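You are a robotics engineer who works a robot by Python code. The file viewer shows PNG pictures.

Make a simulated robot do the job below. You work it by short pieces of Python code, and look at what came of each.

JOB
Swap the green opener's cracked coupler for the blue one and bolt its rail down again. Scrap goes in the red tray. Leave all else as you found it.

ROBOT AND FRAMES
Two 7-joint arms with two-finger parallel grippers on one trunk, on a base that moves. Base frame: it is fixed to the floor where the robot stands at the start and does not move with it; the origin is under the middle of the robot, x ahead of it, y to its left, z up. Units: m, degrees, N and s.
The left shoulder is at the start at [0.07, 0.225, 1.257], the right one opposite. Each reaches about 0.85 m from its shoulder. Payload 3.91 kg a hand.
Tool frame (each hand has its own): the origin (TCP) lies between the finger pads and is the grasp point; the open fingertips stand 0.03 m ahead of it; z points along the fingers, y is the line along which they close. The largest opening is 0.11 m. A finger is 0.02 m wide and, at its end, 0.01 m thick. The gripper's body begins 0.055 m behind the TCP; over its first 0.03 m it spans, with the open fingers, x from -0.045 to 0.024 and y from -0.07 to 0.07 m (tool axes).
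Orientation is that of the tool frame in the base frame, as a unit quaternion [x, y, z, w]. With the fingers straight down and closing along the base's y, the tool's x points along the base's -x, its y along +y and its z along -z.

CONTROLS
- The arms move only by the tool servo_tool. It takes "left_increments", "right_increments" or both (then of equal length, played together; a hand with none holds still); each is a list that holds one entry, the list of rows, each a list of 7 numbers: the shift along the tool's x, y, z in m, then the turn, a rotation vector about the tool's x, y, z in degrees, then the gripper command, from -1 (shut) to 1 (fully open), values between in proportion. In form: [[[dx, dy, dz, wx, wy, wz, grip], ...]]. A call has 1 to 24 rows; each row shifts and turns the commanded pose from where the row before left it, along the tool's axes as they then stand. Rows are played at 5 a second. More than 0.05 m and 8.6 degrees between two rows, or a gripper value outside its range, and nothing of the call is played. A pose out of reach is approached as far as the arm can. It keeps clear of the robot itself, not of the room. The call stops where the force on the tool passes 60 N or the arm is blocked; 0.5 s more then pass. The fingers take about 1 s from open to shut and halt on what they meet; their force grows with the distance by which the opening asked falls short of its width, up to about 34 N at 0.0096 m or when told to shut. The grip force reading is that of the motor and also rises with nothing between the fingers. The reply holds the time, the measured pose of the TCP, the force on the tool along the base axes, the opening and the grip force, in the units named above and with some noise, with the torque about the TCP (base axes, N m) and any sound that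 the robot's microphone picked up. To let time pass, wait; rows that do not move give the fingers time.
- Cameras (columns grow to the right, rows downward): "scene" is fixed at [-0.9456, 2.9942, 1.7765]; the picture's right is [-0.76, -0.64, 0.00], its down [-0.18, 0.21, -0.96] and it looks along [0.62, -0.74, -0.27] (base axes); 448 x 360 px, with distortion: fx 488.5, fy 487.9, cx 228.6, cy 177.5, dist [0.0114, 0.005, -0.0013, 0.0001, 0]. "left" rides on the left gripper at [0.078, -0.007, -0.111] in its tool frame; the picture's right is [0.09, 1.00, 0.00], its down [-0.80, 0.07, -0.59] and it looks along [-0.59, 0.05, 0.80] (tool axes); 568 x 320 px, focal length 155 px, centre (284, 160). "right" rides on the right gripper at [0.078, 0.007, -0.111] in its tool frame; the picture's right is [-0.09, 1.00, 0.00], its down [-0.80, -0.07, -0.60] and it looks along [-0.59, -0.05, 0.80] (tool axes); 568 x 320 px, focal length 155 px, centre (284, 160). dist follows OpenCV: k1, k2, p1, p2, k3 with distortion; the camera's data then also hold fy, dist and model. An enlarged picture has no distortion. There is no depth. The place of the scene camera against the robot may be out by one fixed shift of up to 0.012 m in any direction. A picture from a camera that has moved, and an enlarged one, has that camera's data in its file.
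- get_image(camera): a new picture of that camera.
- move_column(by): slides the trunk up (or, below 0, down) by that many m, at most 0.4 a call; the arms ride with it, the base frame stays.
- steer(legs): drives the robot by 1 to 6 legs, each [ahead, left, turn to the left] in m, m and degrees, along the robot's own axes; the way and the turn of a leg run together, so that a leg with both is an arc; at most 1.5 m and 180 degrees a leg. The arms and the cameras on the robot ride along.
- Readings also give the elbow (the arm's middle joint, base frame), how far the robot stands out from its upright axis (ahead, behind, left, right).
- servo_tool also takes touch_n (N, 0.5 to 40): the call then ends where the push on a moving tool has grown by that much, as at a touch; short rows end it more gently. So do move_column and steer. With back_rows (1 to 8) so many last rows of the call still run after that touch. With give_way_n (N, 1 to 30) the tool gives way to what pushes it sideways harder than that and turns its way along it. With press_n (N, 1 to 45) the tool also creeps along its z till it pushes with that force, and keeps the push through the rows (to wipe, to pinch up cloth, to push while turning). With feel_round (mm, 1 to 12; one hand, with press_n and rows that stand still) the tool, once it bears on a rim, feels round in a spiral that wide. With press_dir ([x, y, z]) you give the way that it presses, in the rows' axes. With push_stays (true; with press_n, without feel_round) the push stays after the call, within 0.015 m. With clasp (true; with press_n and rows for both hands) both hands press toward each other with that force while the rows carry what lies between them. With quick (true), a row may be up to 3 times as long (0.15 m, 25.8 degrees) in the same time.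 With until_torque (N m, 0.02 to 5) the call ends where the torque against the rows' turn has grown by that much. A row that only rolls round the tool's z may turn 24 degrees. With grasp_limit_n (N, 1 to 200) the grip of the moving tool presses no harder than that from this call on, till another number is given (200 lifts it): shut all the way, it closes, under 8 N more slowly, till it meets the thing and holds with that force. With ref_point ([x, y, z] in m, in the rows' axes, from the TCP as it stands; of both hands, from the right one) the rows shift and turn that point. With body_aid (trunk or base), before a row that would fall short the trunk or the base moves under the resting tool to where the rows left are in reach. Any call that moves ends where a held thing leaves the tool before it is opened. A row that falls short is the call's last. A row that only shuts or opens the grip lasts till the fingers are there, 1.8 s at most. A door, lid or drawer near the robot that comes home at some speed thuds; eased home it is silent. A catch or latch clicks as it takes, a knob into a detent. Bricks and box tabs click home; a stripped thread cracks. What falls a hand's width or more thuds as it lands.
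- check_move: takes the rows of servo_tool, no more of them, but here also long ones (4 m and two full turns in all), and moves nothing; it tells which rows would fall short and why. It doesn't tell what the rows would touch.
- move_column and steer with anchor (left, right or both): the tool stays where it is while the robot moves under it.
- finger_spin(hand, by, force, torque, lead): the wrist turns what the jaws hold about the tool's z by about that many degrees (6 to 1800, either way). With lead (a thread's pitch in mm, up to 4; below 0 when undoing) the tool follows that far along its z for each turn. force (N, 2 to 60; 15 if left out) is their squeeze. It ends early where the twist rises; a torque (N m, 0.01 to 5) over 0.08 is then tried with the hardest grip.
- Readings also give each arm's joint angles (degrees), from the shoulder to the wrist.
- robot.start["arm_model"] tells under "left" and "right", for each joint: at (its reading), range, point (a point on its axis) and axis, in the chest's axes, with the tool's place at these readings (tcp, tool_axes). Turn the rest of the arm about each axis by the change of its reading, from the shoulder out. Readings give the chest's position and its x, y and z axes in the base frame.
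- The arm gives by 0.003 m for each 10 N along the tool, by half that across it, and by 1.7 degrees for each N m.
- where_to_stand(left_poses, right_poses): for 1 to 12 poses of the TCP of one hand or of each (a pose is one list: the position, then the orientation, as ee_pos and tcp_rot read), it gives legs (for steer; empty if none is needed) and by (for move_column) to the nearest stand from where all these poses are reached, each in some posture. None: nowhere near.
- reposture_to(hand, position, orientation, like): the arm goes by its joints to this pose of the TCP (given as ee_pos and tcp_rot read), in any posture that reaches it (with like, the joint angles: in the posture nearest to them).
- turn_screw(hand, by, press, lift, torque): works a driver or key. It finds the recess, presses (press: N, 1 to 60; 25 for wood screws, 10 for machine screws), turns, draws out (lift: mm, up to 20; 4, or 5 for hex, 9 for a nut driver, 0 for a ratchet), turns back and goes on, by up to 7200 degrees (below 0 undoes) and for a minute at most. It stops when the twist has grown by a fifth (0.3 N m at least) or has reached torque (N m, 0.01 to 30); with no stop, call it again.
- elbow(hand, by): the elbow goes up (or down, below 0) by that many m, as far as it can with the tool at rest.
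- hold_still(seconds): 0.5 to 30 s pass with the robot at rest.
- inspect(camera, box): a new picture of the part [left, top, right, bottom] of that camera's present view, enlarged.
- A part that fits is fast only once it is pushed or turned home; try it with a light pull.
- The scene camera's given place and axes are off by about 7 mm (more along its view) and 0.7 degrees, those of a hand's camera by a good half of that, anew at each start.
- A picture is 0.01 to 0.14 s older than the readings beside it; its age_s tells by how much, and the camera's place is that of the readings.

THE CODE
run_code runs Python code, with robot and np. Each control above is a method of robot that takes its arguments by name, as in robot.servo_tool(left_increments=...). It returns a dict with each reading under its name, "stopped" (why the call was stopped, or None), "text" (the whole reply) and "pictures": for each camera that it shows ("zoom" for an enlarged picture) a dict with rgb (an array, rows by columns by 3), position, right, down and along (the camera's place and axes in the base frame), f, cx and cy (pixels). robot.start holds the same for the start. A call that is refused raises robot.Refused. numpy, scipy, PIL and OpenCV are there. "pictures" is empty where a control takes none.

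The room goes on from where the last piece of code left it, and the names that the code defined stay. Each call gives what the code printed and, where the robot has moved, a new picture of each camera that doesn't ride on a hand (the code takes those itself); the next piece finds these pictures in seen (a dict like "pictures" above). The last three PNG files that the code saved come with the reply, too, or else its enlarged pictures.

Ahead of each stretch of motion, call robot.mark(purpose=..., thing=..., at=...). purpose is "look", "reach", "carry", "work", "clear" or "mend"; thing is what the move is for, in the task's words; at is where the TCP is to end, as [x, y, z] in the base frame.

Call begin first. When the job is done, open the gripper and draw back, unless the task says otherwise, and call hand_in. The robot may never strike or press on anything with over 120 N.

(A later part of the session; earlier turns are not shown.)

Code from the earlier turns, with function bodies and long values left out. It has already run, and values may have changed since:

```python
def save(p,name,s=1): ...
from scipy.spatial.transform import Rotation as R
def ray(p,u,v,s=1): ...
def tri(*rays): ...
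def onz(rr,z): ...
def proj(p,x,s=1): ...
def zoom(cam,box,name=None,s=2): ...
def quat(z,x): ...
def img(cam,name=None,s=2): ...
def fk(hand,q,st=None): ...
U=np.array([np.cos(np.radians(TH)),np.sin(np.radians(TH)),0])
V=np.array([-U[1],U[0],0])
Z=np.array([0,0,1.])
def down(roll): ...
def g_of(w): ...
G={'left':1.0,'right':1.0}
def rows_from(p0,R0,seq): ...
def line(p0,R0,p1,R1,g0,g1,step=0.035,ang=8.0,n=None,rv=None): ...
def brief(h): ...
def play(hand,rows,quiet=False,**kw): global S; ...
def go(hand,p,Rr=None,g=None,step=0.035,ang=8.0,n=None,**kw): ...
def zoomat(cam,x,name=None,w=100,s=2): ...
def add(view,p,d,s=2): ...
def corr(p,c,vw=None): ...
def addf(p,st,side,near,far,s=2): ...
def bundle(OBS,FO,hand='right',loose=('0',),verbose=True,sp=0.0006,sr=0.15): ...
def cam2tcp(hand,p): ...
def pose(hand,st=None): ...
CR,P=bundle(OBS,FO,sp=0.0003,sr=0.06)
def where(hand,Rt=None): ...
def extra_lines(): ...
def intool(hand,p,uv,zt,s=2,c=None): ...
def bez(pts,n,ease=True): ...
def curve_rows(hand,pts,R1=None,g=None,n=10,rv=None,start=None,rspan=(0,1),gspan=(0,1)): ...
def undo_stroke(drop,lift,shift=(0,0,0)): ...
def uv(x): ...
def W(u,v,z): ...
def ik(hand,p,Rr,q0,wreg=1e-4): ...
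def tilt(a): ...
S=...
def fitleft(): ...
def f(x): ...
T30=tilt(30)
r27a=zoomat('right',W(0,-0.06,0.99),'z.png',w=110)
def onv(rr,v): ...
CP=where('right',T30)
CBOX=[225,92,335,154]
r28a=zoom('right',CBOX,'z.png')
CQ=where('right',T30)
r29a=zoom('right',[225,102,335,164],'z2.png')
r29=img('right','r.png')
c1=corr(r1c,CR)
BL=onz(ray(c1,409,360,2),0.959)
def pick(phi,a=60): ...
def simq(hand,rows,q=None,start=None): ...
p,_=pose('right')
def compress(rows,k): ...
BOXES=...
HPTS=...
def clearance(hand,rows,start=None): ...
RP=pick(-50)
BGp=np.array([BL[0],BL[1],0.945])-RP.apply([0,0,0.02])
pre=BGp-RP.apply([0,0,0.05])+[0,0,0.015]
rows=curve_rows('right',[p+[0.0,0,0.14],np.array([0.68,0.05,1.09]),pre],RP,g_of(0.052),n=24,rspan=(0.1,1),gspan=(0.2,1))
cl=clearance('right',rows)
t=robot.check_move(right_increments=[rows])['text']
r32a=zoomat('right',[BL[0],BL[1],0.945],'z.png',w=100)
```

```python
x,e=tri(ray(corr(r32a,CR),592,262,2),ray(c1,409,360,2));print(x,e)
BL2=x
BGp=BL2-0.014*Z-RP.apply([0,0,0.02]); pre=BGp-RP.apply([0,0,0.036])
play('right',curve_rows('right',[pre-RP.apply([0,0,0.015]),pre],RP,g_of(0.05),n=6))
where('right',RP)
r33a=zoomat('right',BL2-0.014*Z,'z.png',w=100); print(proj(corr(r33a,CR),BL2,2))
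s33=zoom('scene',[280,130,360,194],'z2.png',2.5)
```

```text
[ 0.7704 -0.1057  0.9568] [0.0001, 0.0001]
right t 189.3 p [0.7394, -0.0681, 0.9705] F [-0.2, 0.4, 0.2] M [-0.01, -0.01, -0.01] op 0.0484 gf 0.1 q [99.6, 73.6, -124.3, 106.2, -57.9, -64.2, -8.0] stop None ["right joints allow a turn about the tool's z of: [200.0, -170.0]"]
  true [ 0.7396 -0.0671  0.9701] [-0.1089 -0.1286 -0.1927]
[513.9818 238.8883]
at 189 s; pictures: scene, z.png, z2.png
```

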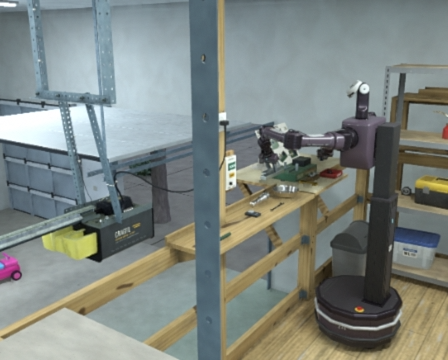

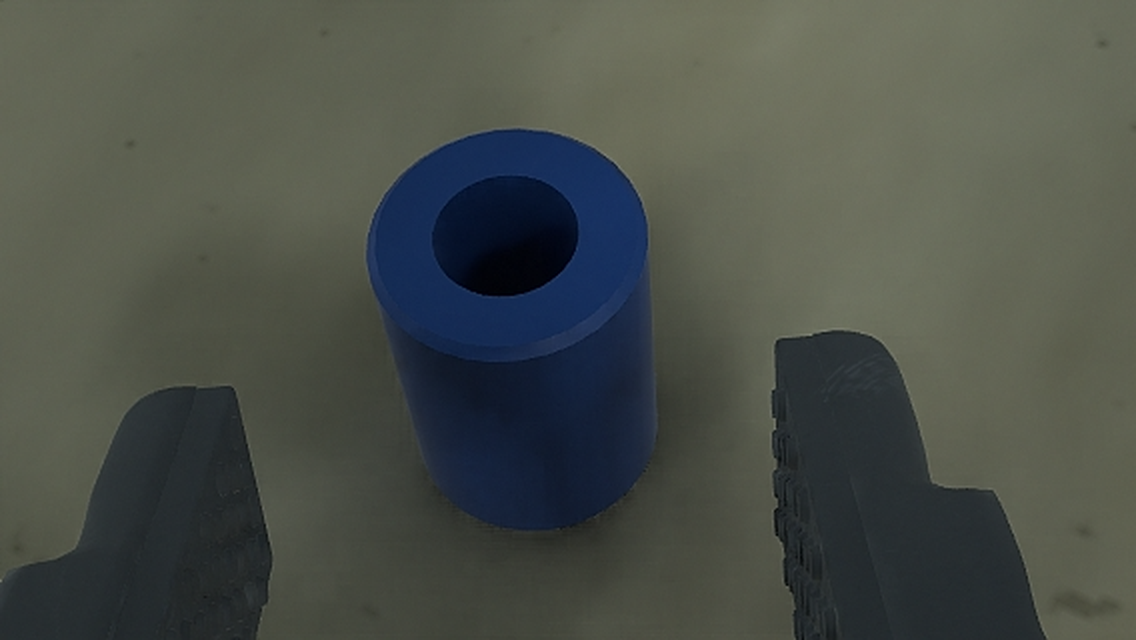

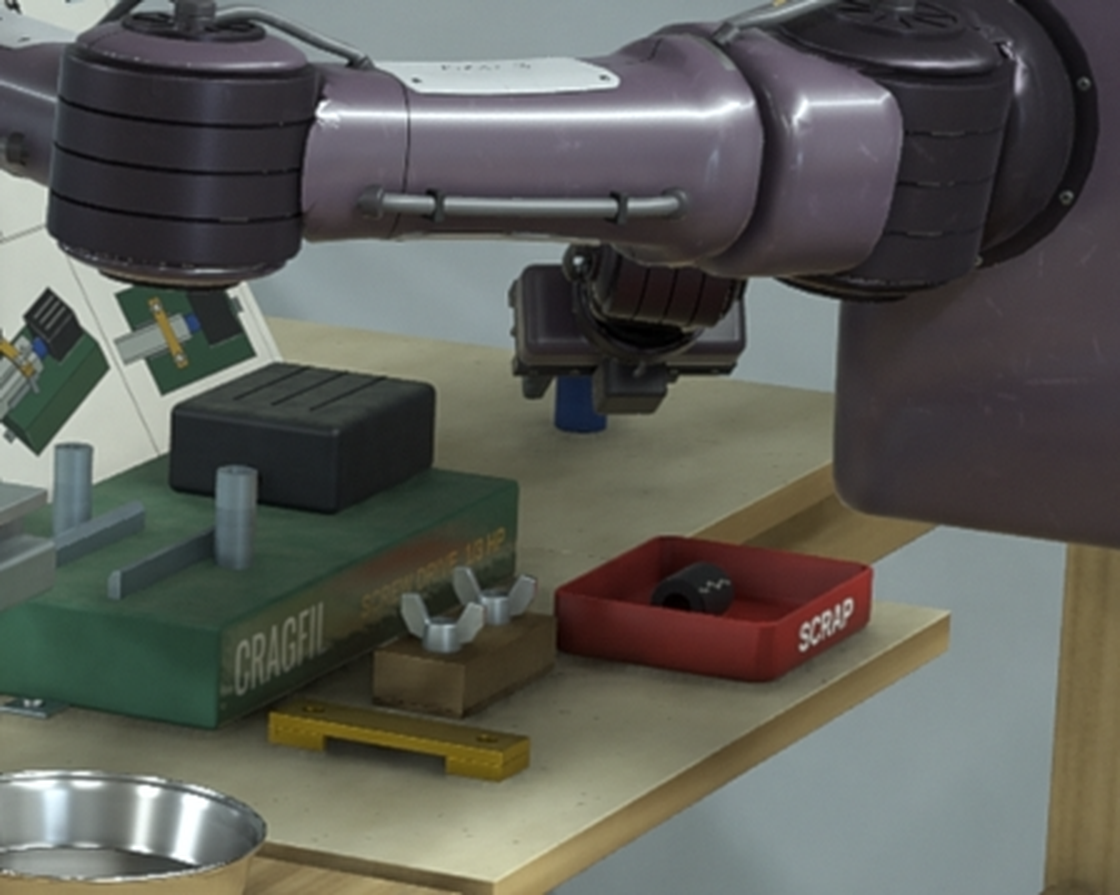

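```python
def bore_tool(p,uvp,wpx,D):
    c=corr(p,CR); o,d=ray(c,*uvp,2); depth=D*p['f']*2/wpx; X=o+d*depth/(d@c['along'])
    pp,RR=cam2tcp('right',p); return RR.inv().apply(X-pp),X
c=corr(r27a,CR); e=onv(ray(c,528,320,2),-0.062); D=134*((e-c['position'])@c['along'])/(2*r27a['f']);print(D)
old,_=bore_tool(r29a,(550,360),156,D); print('old',old,uv(bore_tool(r28a,(550,463),156,D)[1]))
new,X=bore_tool(r33a,(505,236),146,D); print('new',new,X, tri(ray(corr(r33a,CR),505,236,2),ray(corr(r32a,CR),592,262,2),ray(c1,409,360,2)))
print(new-old)
```

```text
0.014153502873417146
old [ 0.0121 -0.0003  0.0146] [-0.001  -0.0619  0.9879]
new [0.014  0.0004 0.048 ] [ 0.7705 -0.1047  0.9584] (array([ 0.7705, -0.1053,  0.9573]), [0.0006, 0.0003, 0.0003])
[0.0019 0.0007 0.0335]
at 189 s; pictures: none, as the robot has not moved
```

```python
d=new-old+[-0.0004,0,0.0005]; g=G['right']
play('right',[[d[0]/2,d[1]/2,d[2]*0.3,0,0,0,g]]*2+[[0,0,d[2]*0.25,0,0,0,g_of(0.045)],[0,0,d[2]*0.15,0,0,0,g_of(0.04)],[0,0,0,0,0,0,g_of(0.036)],[0,0,0,0,0,0,-1]])
where('right',RP)
r34a=zoom('right',[225,102,335,164],'z.png')
```

```text
right t 191.3 p [0.7582, -0.0918, 0.9549] F [-0.2, -1.2, -0.2] M [-0.01, -0.01, -0.01] op 0.0264 gf 34.1 q [97.1, 73.9, -124.8, 100.4, -44.9, -61.6, -19.4] stop None ["right joints allow a turn about the tool's z of: [210.0, -160.0]"]
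  true [ 0.7582 -0.0918  0.9544] [ 0.0541 -0.2085 -0.3058]
at 191 s; pictures: scene, z.png
```

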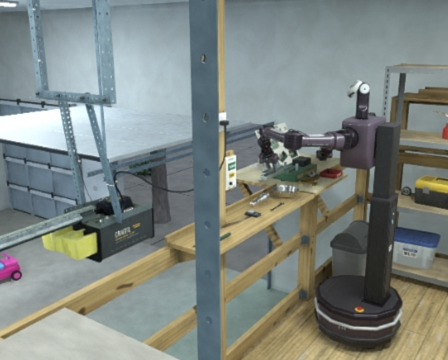

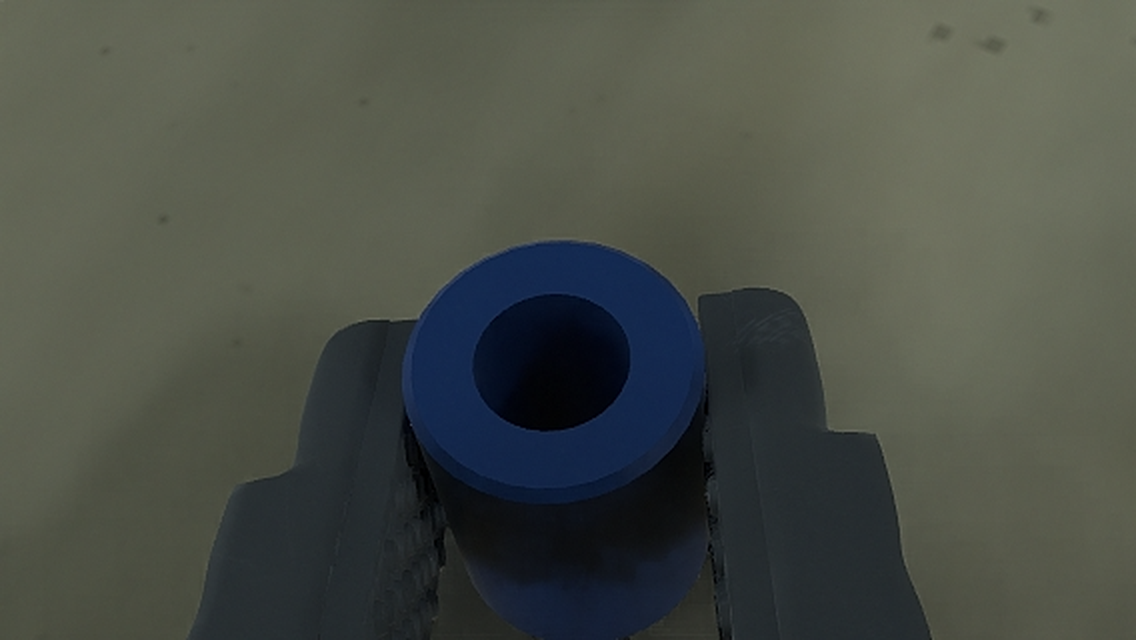

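```python
new,_=bore_tool(r34a,(551,362),157.5,D); print(new-old)
p,R0=pose('right'); up=W(0,-0.041,1.035)
robot.mark(purpose='carry',thing='blue coupler',at=list(CQ[0]))
back=curve_rows('right',[p+[0,0,0.17],up+[0,-0.08,0.13],up+[0,0,0.08],up],T30,n=24,rspan=(0.05,0.95))
cl=clearance('right',back);print(cl, max(np.linalg.norm(r_[:3]) for r_ in back))
t=robot.check_move(right_increments=[back])['text'];print(t)
assert 'every row' in t and min(v[0] for k,v in cl.items() if k!='table')>0.015
play('right',back); print(uv(where('right',T30)[0]))
r35a=zoom('right',[225,102,335,164],'z.png'); r35=img('right','r.png')
```

```text
[ 0.0005  0.0002 -0.0013]
{'green': (0.035, 23, 0), 'motor': (0.033, 23, 2), 'post1': (0.037, 23, 1), 'post2': (0.037, 23, 0), 'bolts': (0.089, 23, 1), 'table': (0.021, 0, 2), 'card': (0.08, 23, 7)} 0.03031774467138397
every row is in reach
right t 197.2 p [0.7041, 0.3721, 1.0369] F [0.0, 0.1, -0.1] M [0.0, 0.02, -0.01] op 0.0263 gf 34.1 q [124.3, -16.5, -140.6, 77.8, -74.1, 41.7, -106.6] stop None ["right joints allow a turn about the tool's z of: [280.0, 0.0]"]
  true [0.7034 0.3727 1.0368] [0.0708 0.1927 0.027 ]
[-0.0006 -0.0398  1.0368]
at 197 s; pictures: scene, z.png, r.png
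```

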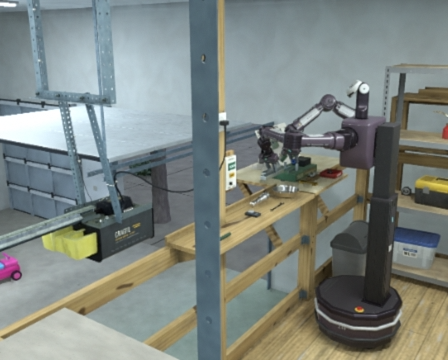

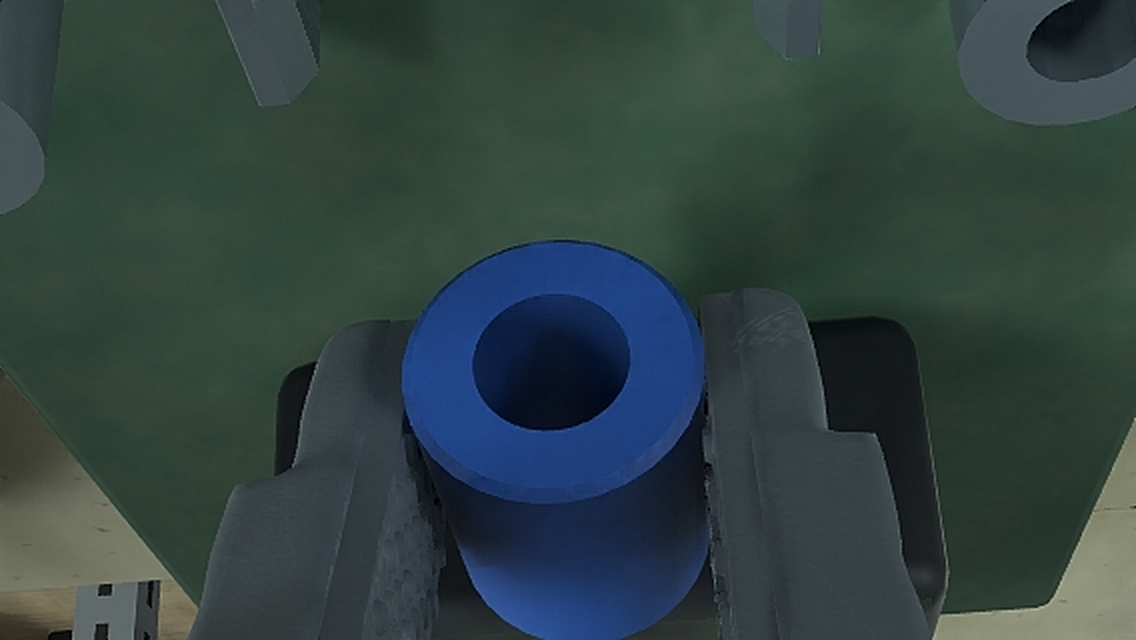

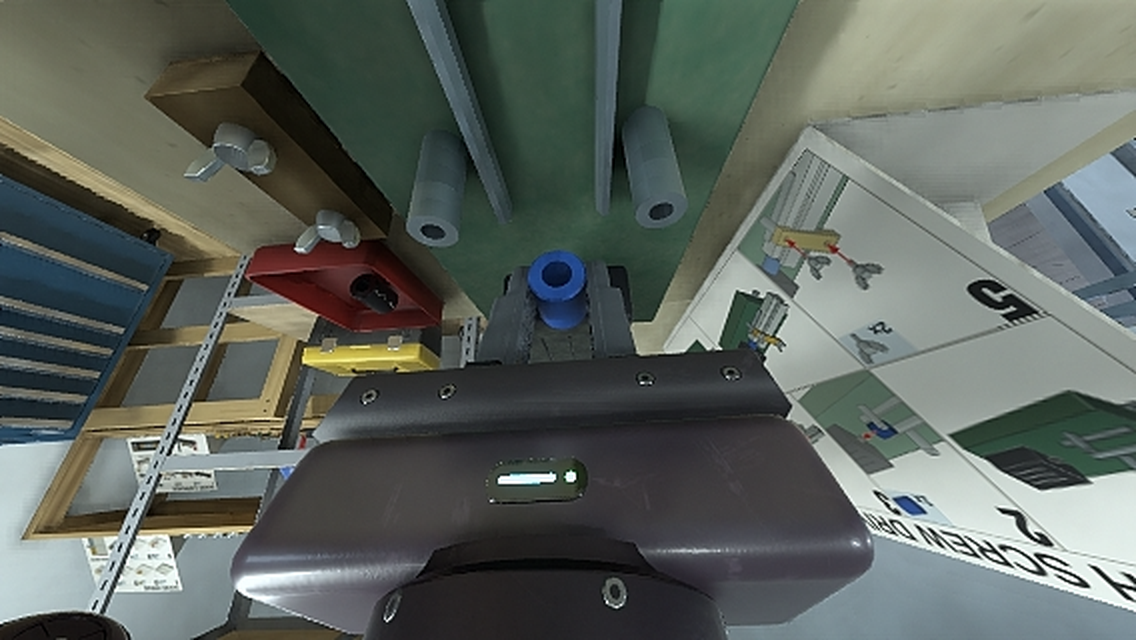

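```python
play('right',curve_rows('right',[W(-0.0003,-0.041,1.015),W(-0.0003,-0.043,1.0054)],T30,n=7),touch_n=4)
print(uv(where('right',T30)[0]))
r36a=zoom('right',[225,102,335,164],'z.png'); r36=img('right')
a=np.asarray(r36['rgb']).astype(float);b=np.asarray(r29['rgb']).astype(float)
save({'rgb':(a+b)/2},'mix.png',2)
```

```text
right t 199.5 p [0.7046, 0.3665, 1.0067] F [-0.9, -0.4, 0.2] M [0.01, 0.0, 0.01] op 0.0263 gf 33.7 q [120.5, -16.2, -141.6, 77.7, -72.2, 38.6, -104.4] stop stopped in row 7 (right hand): the force on the tool changed by as much as was asked; the commanded pose now lies on the row's line, as far along as the tool got ["right joints allow a turn about the tool's z of: [280.0, -10.0]", "stopped in row 7 (right hand): the force on the tool changed by as much as was asked; the commanded pose now lies on the row's line, as far along as the tool got"]
  true [0.7052 0.3682 1.0062] [0.1358 0.2051 0.1538]
[ 0.0007 -0.0444  1.0062]
at 199 s; pictures: scene, z.png, mix.png
```

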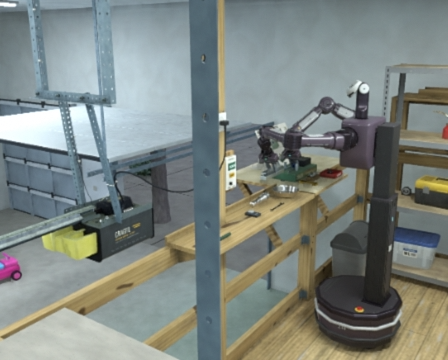

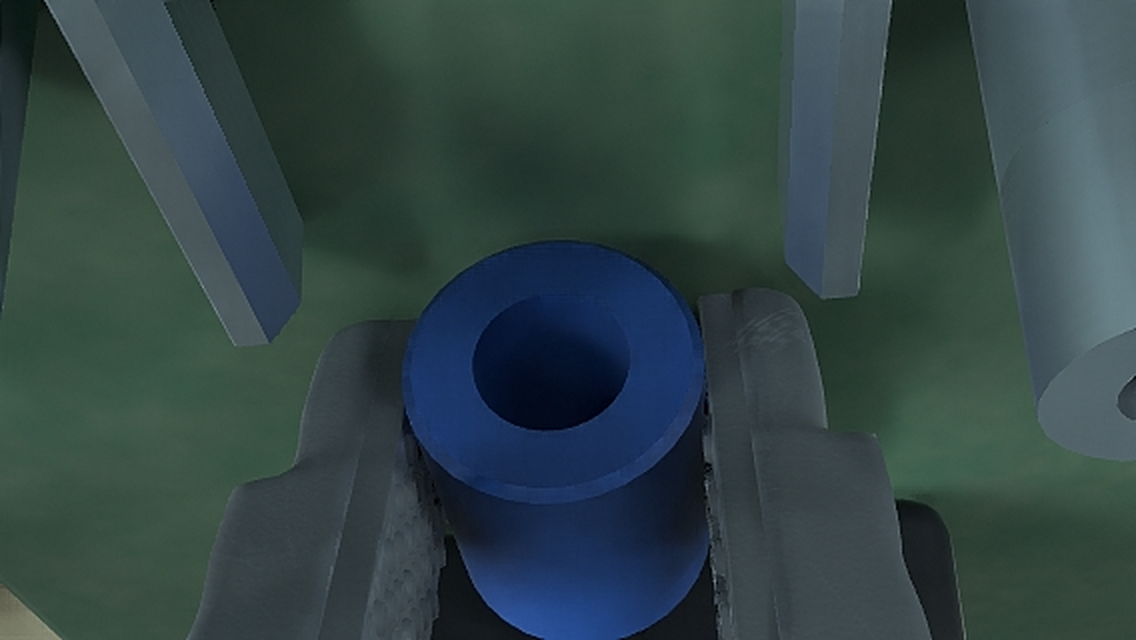

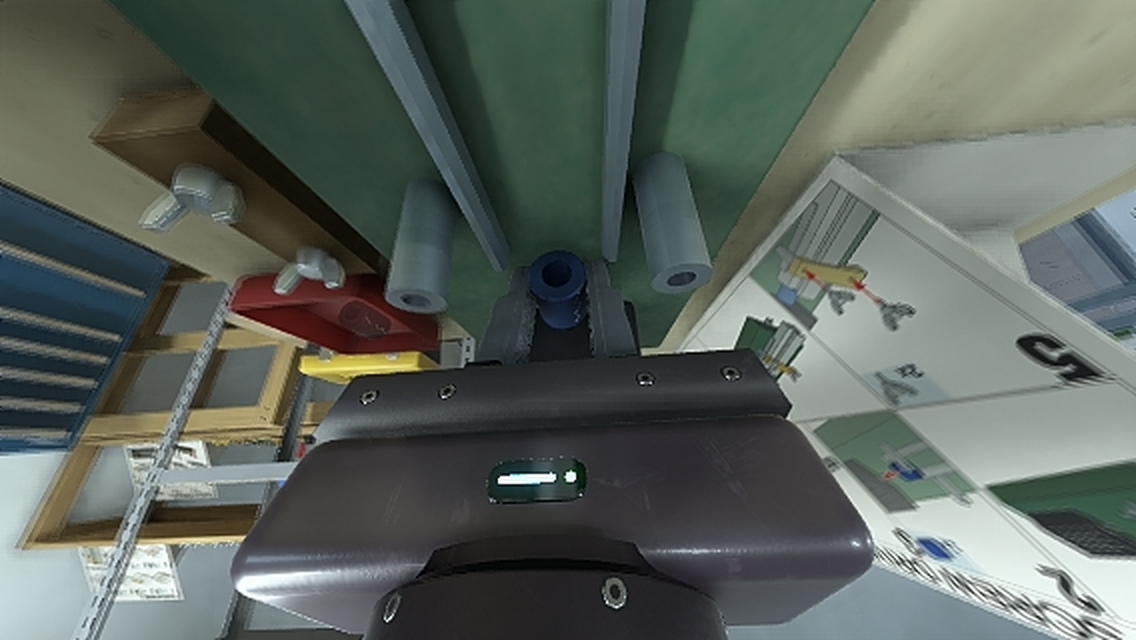

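```python
robot.mark(purpose='work',thing='blue coupler',at=list(CP[0]))
Ri=pose('right')[1].inv()
rows=[[*Ri.apply(-V*0.002-U*0.0003+Z*0.0001),0,0,0,-1]]*3+[[*Ri.apply(-V*0.002),0,0,0,-1]]*7+[[*Ri.apply(-V*0.001),0,0,0,-1]]*6
play('right',rows,touch_n=14); print(uv(where('right',T30)[0]))
r37a=zoom('right',CBOX,'z.png'); r37b=zoom('right',[230,122,330,178],'z2.png')
```

```text
right t 201.7 p [0.7055, 0.355, 1.005] F [0.2, 0.3, -0.5] M [-0.01, 0.0, 0.0] op 0.0263 gf 34.4 q [121.0, -14.3, -141.7, 79.9, -71.7, 37.2, -104.2] stop stopped in row 8 (right hand): the force on the tool changed by as much as was asked; the commanded pose now lies on the row's line, as far along as the tool got ["right joints allow a turn about the tool's z of: [280.0, -70.0]", "stopped in row 8 (right hand): the force on the tool changed by as much as was asked; the commanded pose now lies on the row's line, as far along as the tool got"]
  true [0.7062 0.3561 1.0051] [-0.1426  0.0132  0.1248]
[ 0.0006 -0.0566  1.0051]
at 202 s; pictures: scene, z.png, z2.png
```

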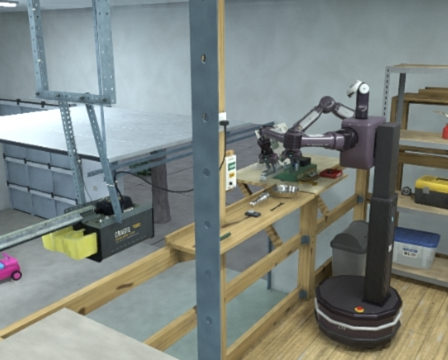

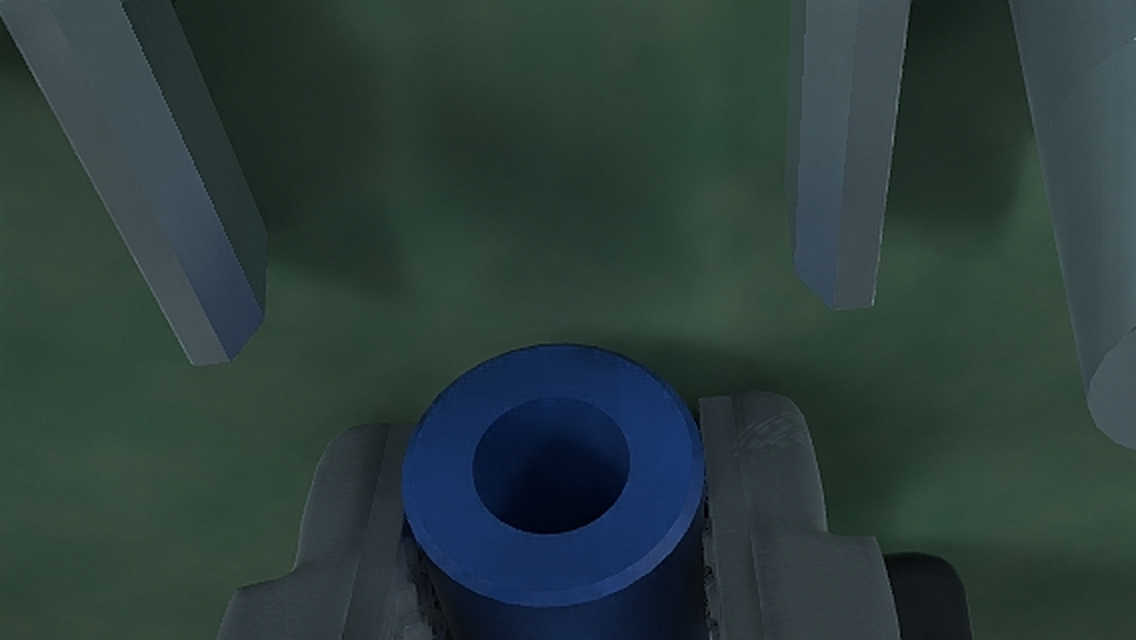

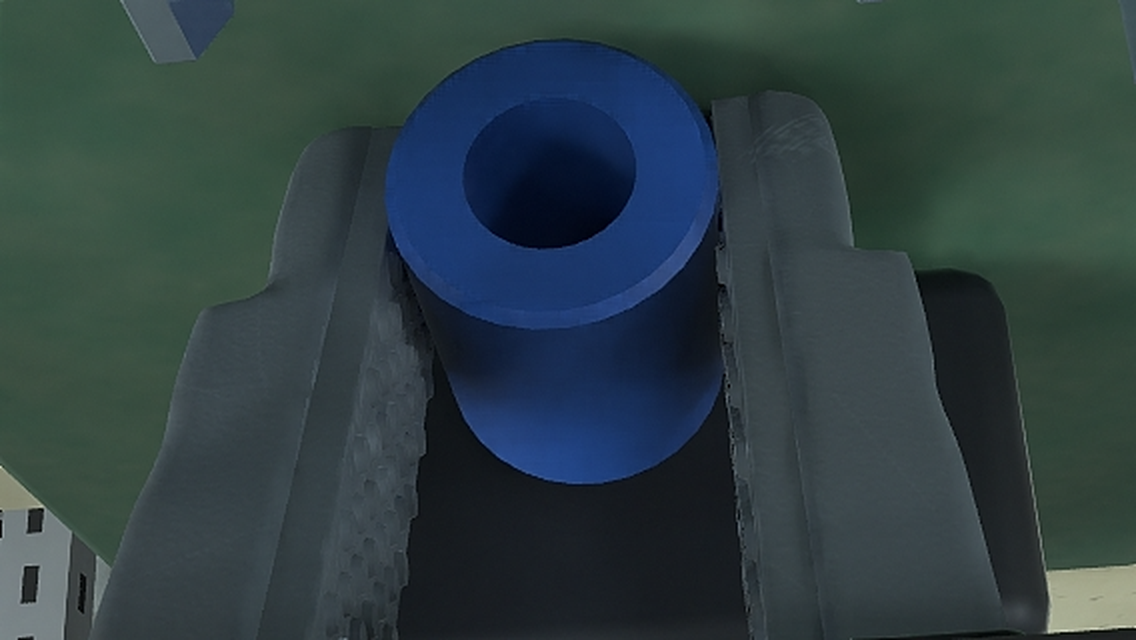

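```python
Ri=pose('right')[1].inv()
rows=[[*Ri.apply(-V*0.0015-U*0.0001+Z*0.0001),0,0,0,-1]]*4+[[*Ri.apply(-V*0.001),0,0,0,-1]]*8
play('right',rows,touch_n=30); print(uv(where('right',T30)[0]))
r38a=zoom('right',CBOX,'z.png'); r38b=zoom('right',[230,122,330,178],'z2.png')
```

```text
right t 204.4 p [0.7056, 0.3438, 1.0051] F [2.8, 6.2, -0.9] M [0.08, 0.01, -0.01] op 0.0263 gf 33.7 q [121.8, -12.0, -141.6, 82.5, -70.9, 35.6, -103.9] stop None ["right joints allow a turn about the tool's z of: [280.0, -70.0]"]
  true [0.7066 0.3444 1.0047] [0.1547 0.0375 0.4094]
[-0.0002 -0.0683  1.0047]
at 204 s; pictures: scene, z.png, z2.png
```

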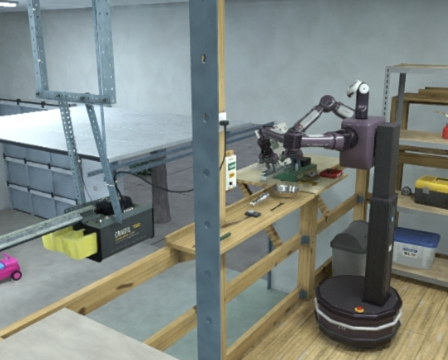

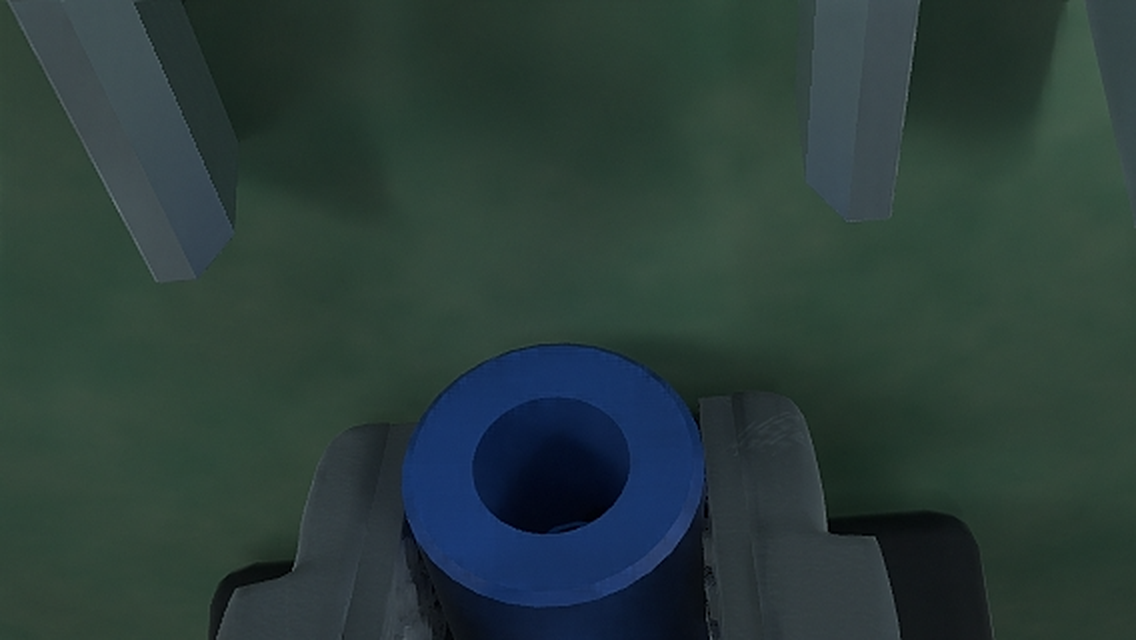

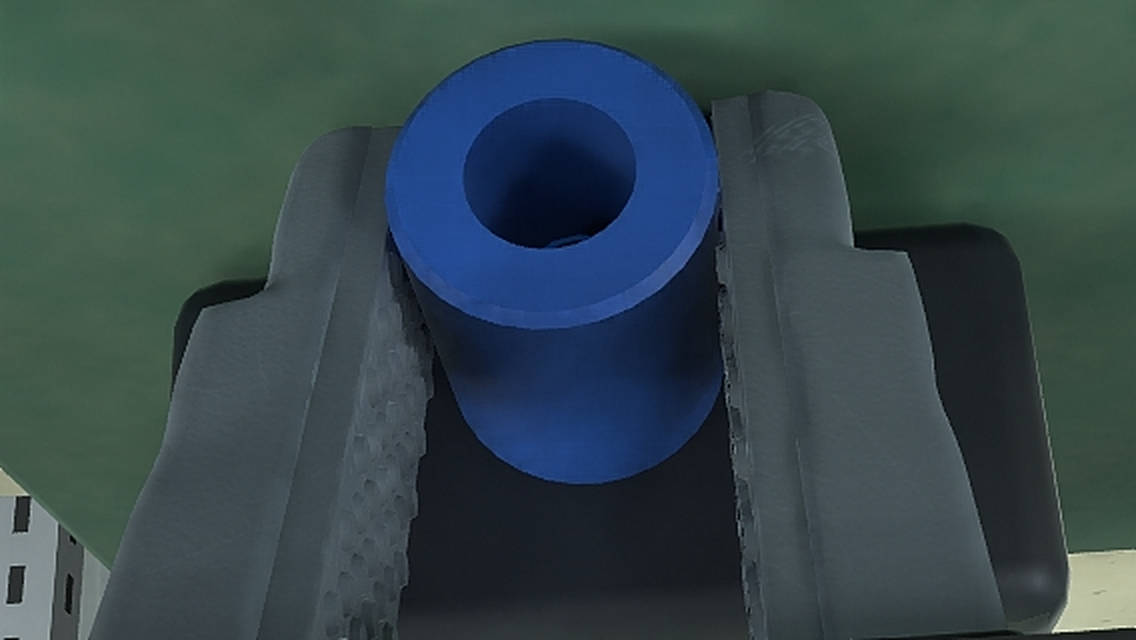

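```python
Ri=pose('right')[1].inv()
play('right',[[*Ri.apply(-V*0.0008),0,0,0,-1]]*2+[[0,0,0,0,0,0,-1]]*2,touch_n=20); print(uv(where('right',T30)[0]))
r39a=zoom('right',CBOX,'z.png')
fy=np.array(S['right_ft_force'])@V
n=(max(fy,0)+4.5)*0.00019
print(fy,n)
play('right',[[*Ri.apply(V*n/4),0,0,0,-1]]*4+[[0,0,0,0,0,0,-1]]*2); print(uv(where('right',T30)[0]))
r40a=zoom('right',CBOX,'z2.png')
```

```text
right t 205.4 p [0.7056, 0.3438, 1.0052] F [0.1, 10.0, -1.6] M [0.08, 0.0, -0.05] op 0.0263 gf 34.1 q [121.8, -11.8, -141.7, 82.5, -70.8, 35.6, -103.9] stop None ["right joints allow a turn about the tool's z of: [280.0, -70.0]"]
  true [0.7061 0.3449 1.005 ] [0.1764 0.1328 0.3763]
[-0.0006 -0.0678  1.005 ]
9.9406237246379 0.0027437185076812014
right t 206.7 p [0.7056, 0.3438, 1.0051] F [0.0, 6.4, -0.4] M [0.05, -0.04, -0.03] op 0.0263 gf 34.2 q [121.7, -12.1, -141.7, 82.3, -71.0, 35.7, -103.9] stop None ["right joints allow a turn about the tool's z of: [280.0, -70.0]"]
  true [0.7066 0.3449 1.0054] [0.0387 0.0381 0.2716]
[-0.0002 -0.0678  1.0054]
at 207 s; pictures: scene, z.png, z2.png
```

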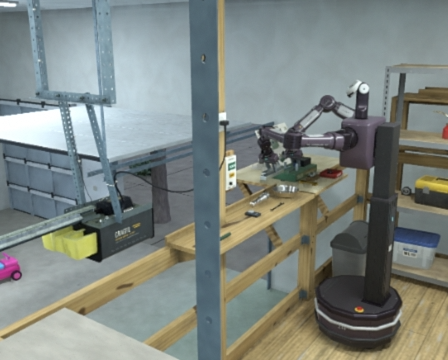

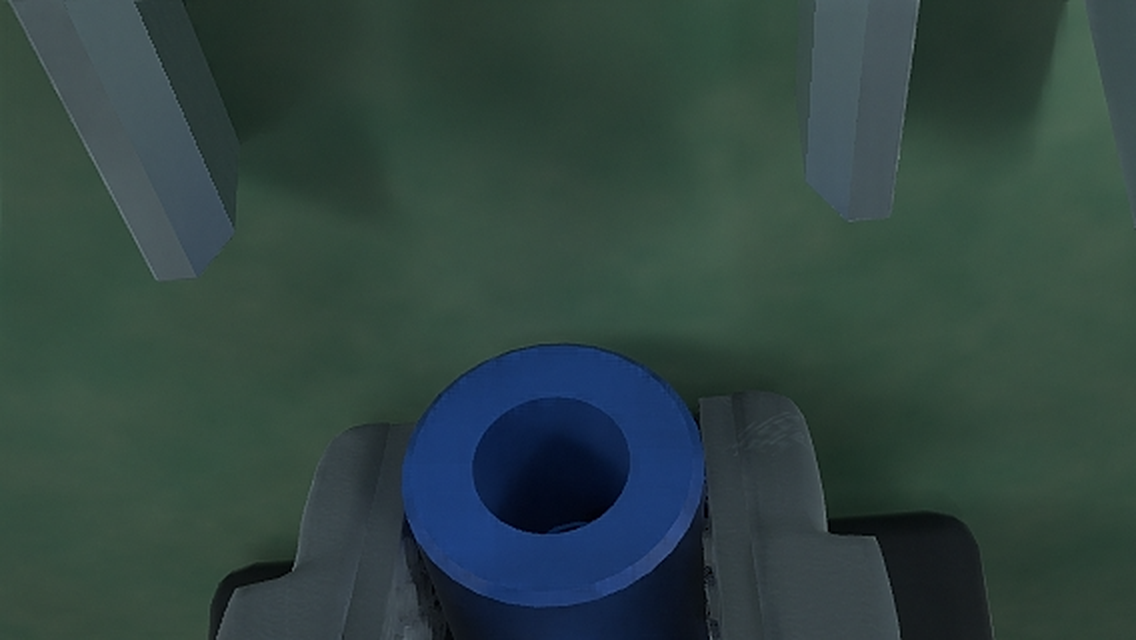

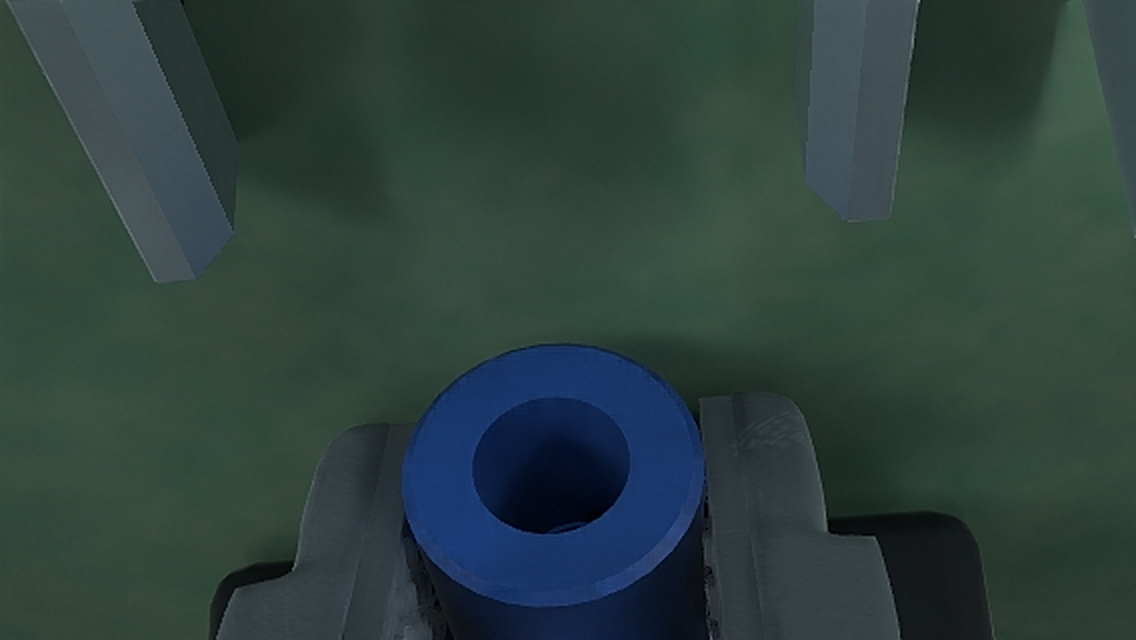

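```python
play('right',[[*Ri.apply(V*0.0008),0,0,0,-1]]*5+[[0,0,0,0,0,0,-1]]*2); print(uv(where('right',T30)[0]))
r41a=zoom('right',CBOX,'z2.png')
```

```text
right t 208.2 p [0.7064, 0.3438, 1.006] F [2.8, -1.0, 0.0] M [0.01, -0.03, 0.05] op 0.0263 gf 34.8 q [121.5, -12.8, -141.8, 81.6, -71.4, 36.1, -104.0] stop None ["right joints allow a turn about the tool's z of: [280.0, -70.0]"]
  true [0.7048 0.3459 1.0055] [-0.2052 -0.0201  0.1827]
[-0.0019 -0.0666  1.0055]
at 208 s; pictures: scene, z2.png
```

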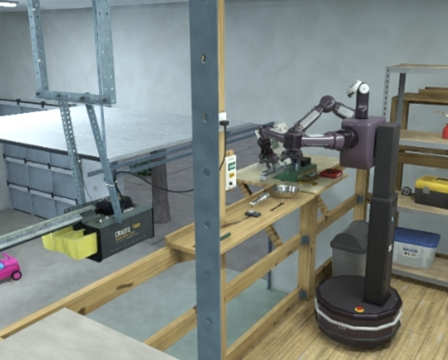

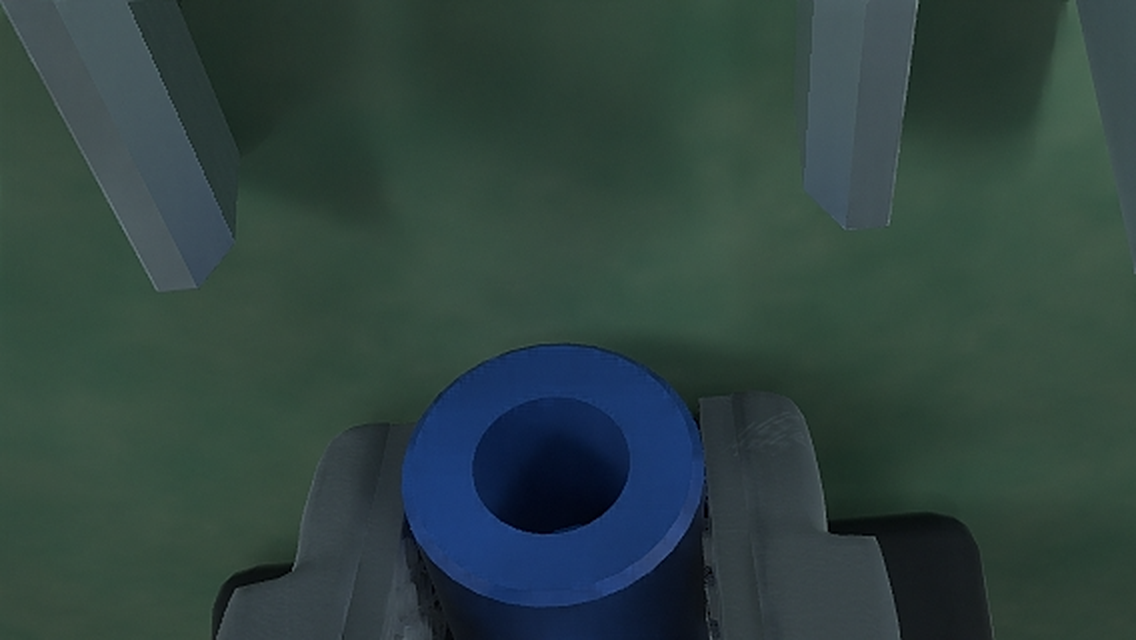

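```python
play('right',[[*Ri.apply(V*0.0008+U*0.0002),0,0,0,-1]]*3+[[0,0,0,0,0,0,-1]]*3); print(uv(where('right',T30)[0]))
r42a=zoom('right',CBOX,'z2.png')
```

```text
right t 209.5 p [0.7066, 0.3492, 1.0059] F [0.4, 0.7, -0.5] M [0.0, 0.03, 0.02] op 0.0263 gf 33.9 q [121.3, -13.3, -141.8, 80.9, -71.5, 36.5, -104.2] stop None ["right joints allow a turn about the tool's z of: [280.0, -70.0]"]
  true [0.7058 0.3497 1.0056] [-0.0624 -0.0085  0.0948]
[-0.0005 -0.0629  1.0056]
at 210 s; pictures: scene, z2.png
```

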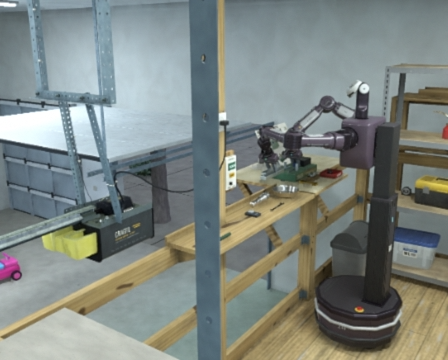

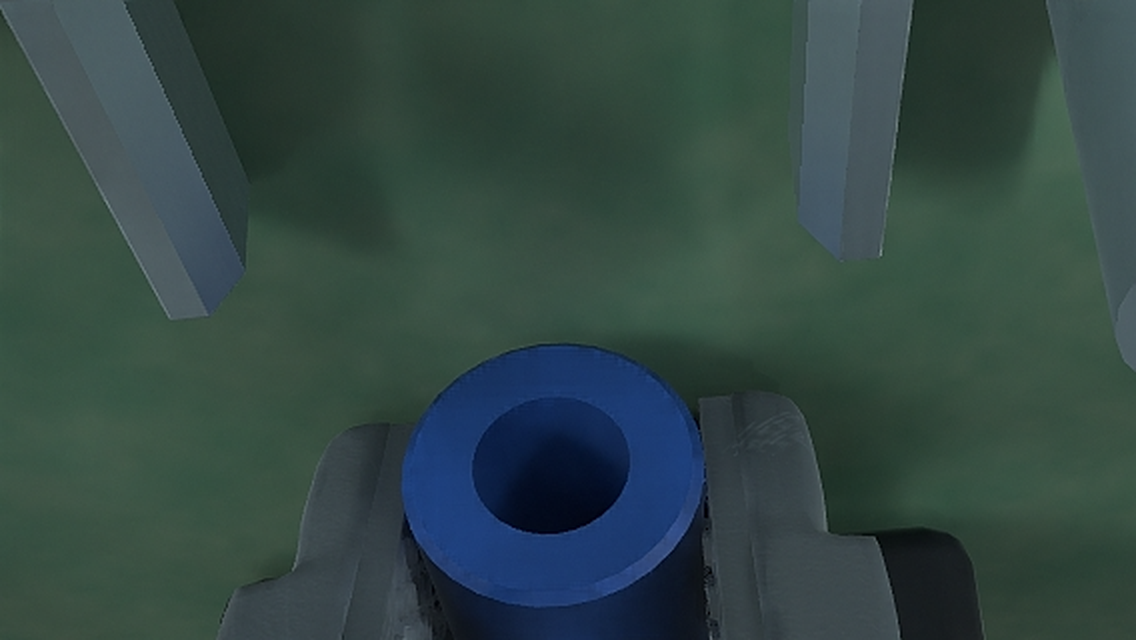

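```python
robot.mark(purpose='mend',thing='blue coupler',at=list(W(0,-0.047,1.0055)))
play('right',[[*Ri.apply(V*0.003),0,0,0,-1]]*5,touch_n=3); print(uv(where('right',T30)[0]))
r43a=zoom('right',CBOX,'z.png')
if not S['stopped']:
    robot.mark(purpose='work',thing='blue coupler',at=list(W(0,-0.068,1.005)))
    play('right',[[*Ri.apply(-V*0.002),0,0,0,-1]]*12,touch_n=6); print(uv(where('right',T30)[0]))
    r44a=zoom('right',CBOX,'z2.png')
```

```text
right t 210.9 p [0.7055, 0.363, 1.0054] F [-0.4, 0.2, -0.6] M [0.0, -0.01, -0.02] op 0.0263 gf 34.0 q [120.6, -15.6, -141.7, 78.3, -72.3, 38.0, -104.5] stop None ["right joints allow a turn about the tool's z of: [280.0, -20.0]"]
  true [0.7048 0.3637 1.0057] [-0.1818  0.099   0.115 ]
[-0.0001 -0.0489  1.0057]
right t 212.7 p [0.7042, 0.353, 1.0063] F [1.5, -0.1, 0.1] M [0.02, 0.02, 0.02] op 0.0263 gf 34.1 q [121.0, -14.1, -141.6, 80.1, -71.9, 36.9, -104.2] stop stopped in row 7 (right hand): the force on the tool changed by as much as was asked; the commanded pose now lies on the row's line, as far along as the tool got ["right joints allow a turn about the tool's z of: [280.0, -70.0]", "stopped in row 7 (right hand): the force on the tool changed by as much as was asked; the commanded pose now lies on the row's line, as far along as the tool got"]
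  true [0.7058 0.3547 1.0068] [-0.2121  0.0431  0.1212]
[-0.     -0.058   1.0068]
at 213 s; pictures: scene, z.png, z2.png
```

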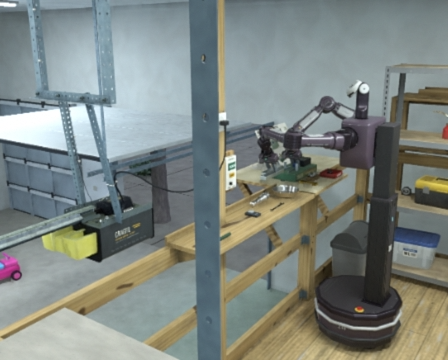

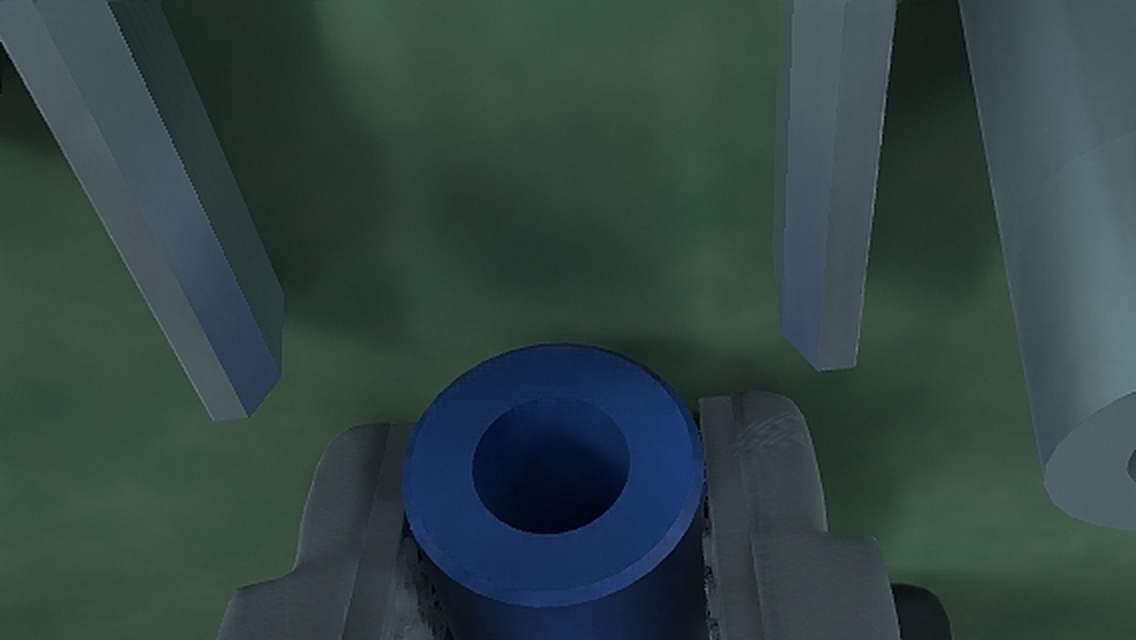

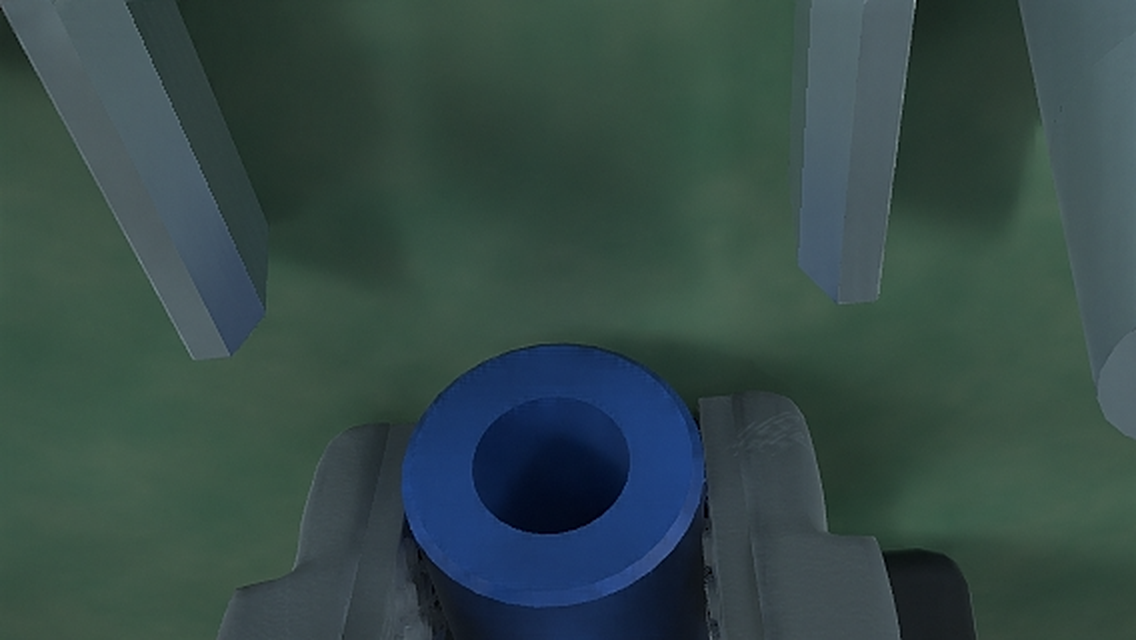

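```python
play('right',[[*Ri.apply(-V*0.002),0,0,0,-1]]*5+[[*Ri.apply(-V*0.001),0,0,0,-1]]*16,touch_n=28); print(uv(where('right',T30)[0]))
r45a=zoom('right',CBOX,'z2.png')
```

```text
right t 217.5 p [0.7066, 0.3432, 1.0065] F [1.3, 5.4, 1.1] M [0.01, 0.0, 0.03] op 0.0263 gf 33.9 q [121.7, -11.6, -141.3, 82.5, -70.8, 35.3, -104.0] stop stopped in row 21 (right hand): the force on the tool changed by as much as was asked; the commanded pose now lies on the row's line, as far along as the tool got ["right joints allow a turn about the tool's z of: [280.0, -70.0]", "stopped in row 21 (right hand): the force on the tool changed by as much as was asked; the commanded pose now lies on the row's line, as far along as the tool got"]
  true [0.707  0.3448 1.0067] [0.6431 0.0818 0.3008]
[ 0.0002 -0.0679  1.0067]
at 217 s; pictures: scene, z2.png
```

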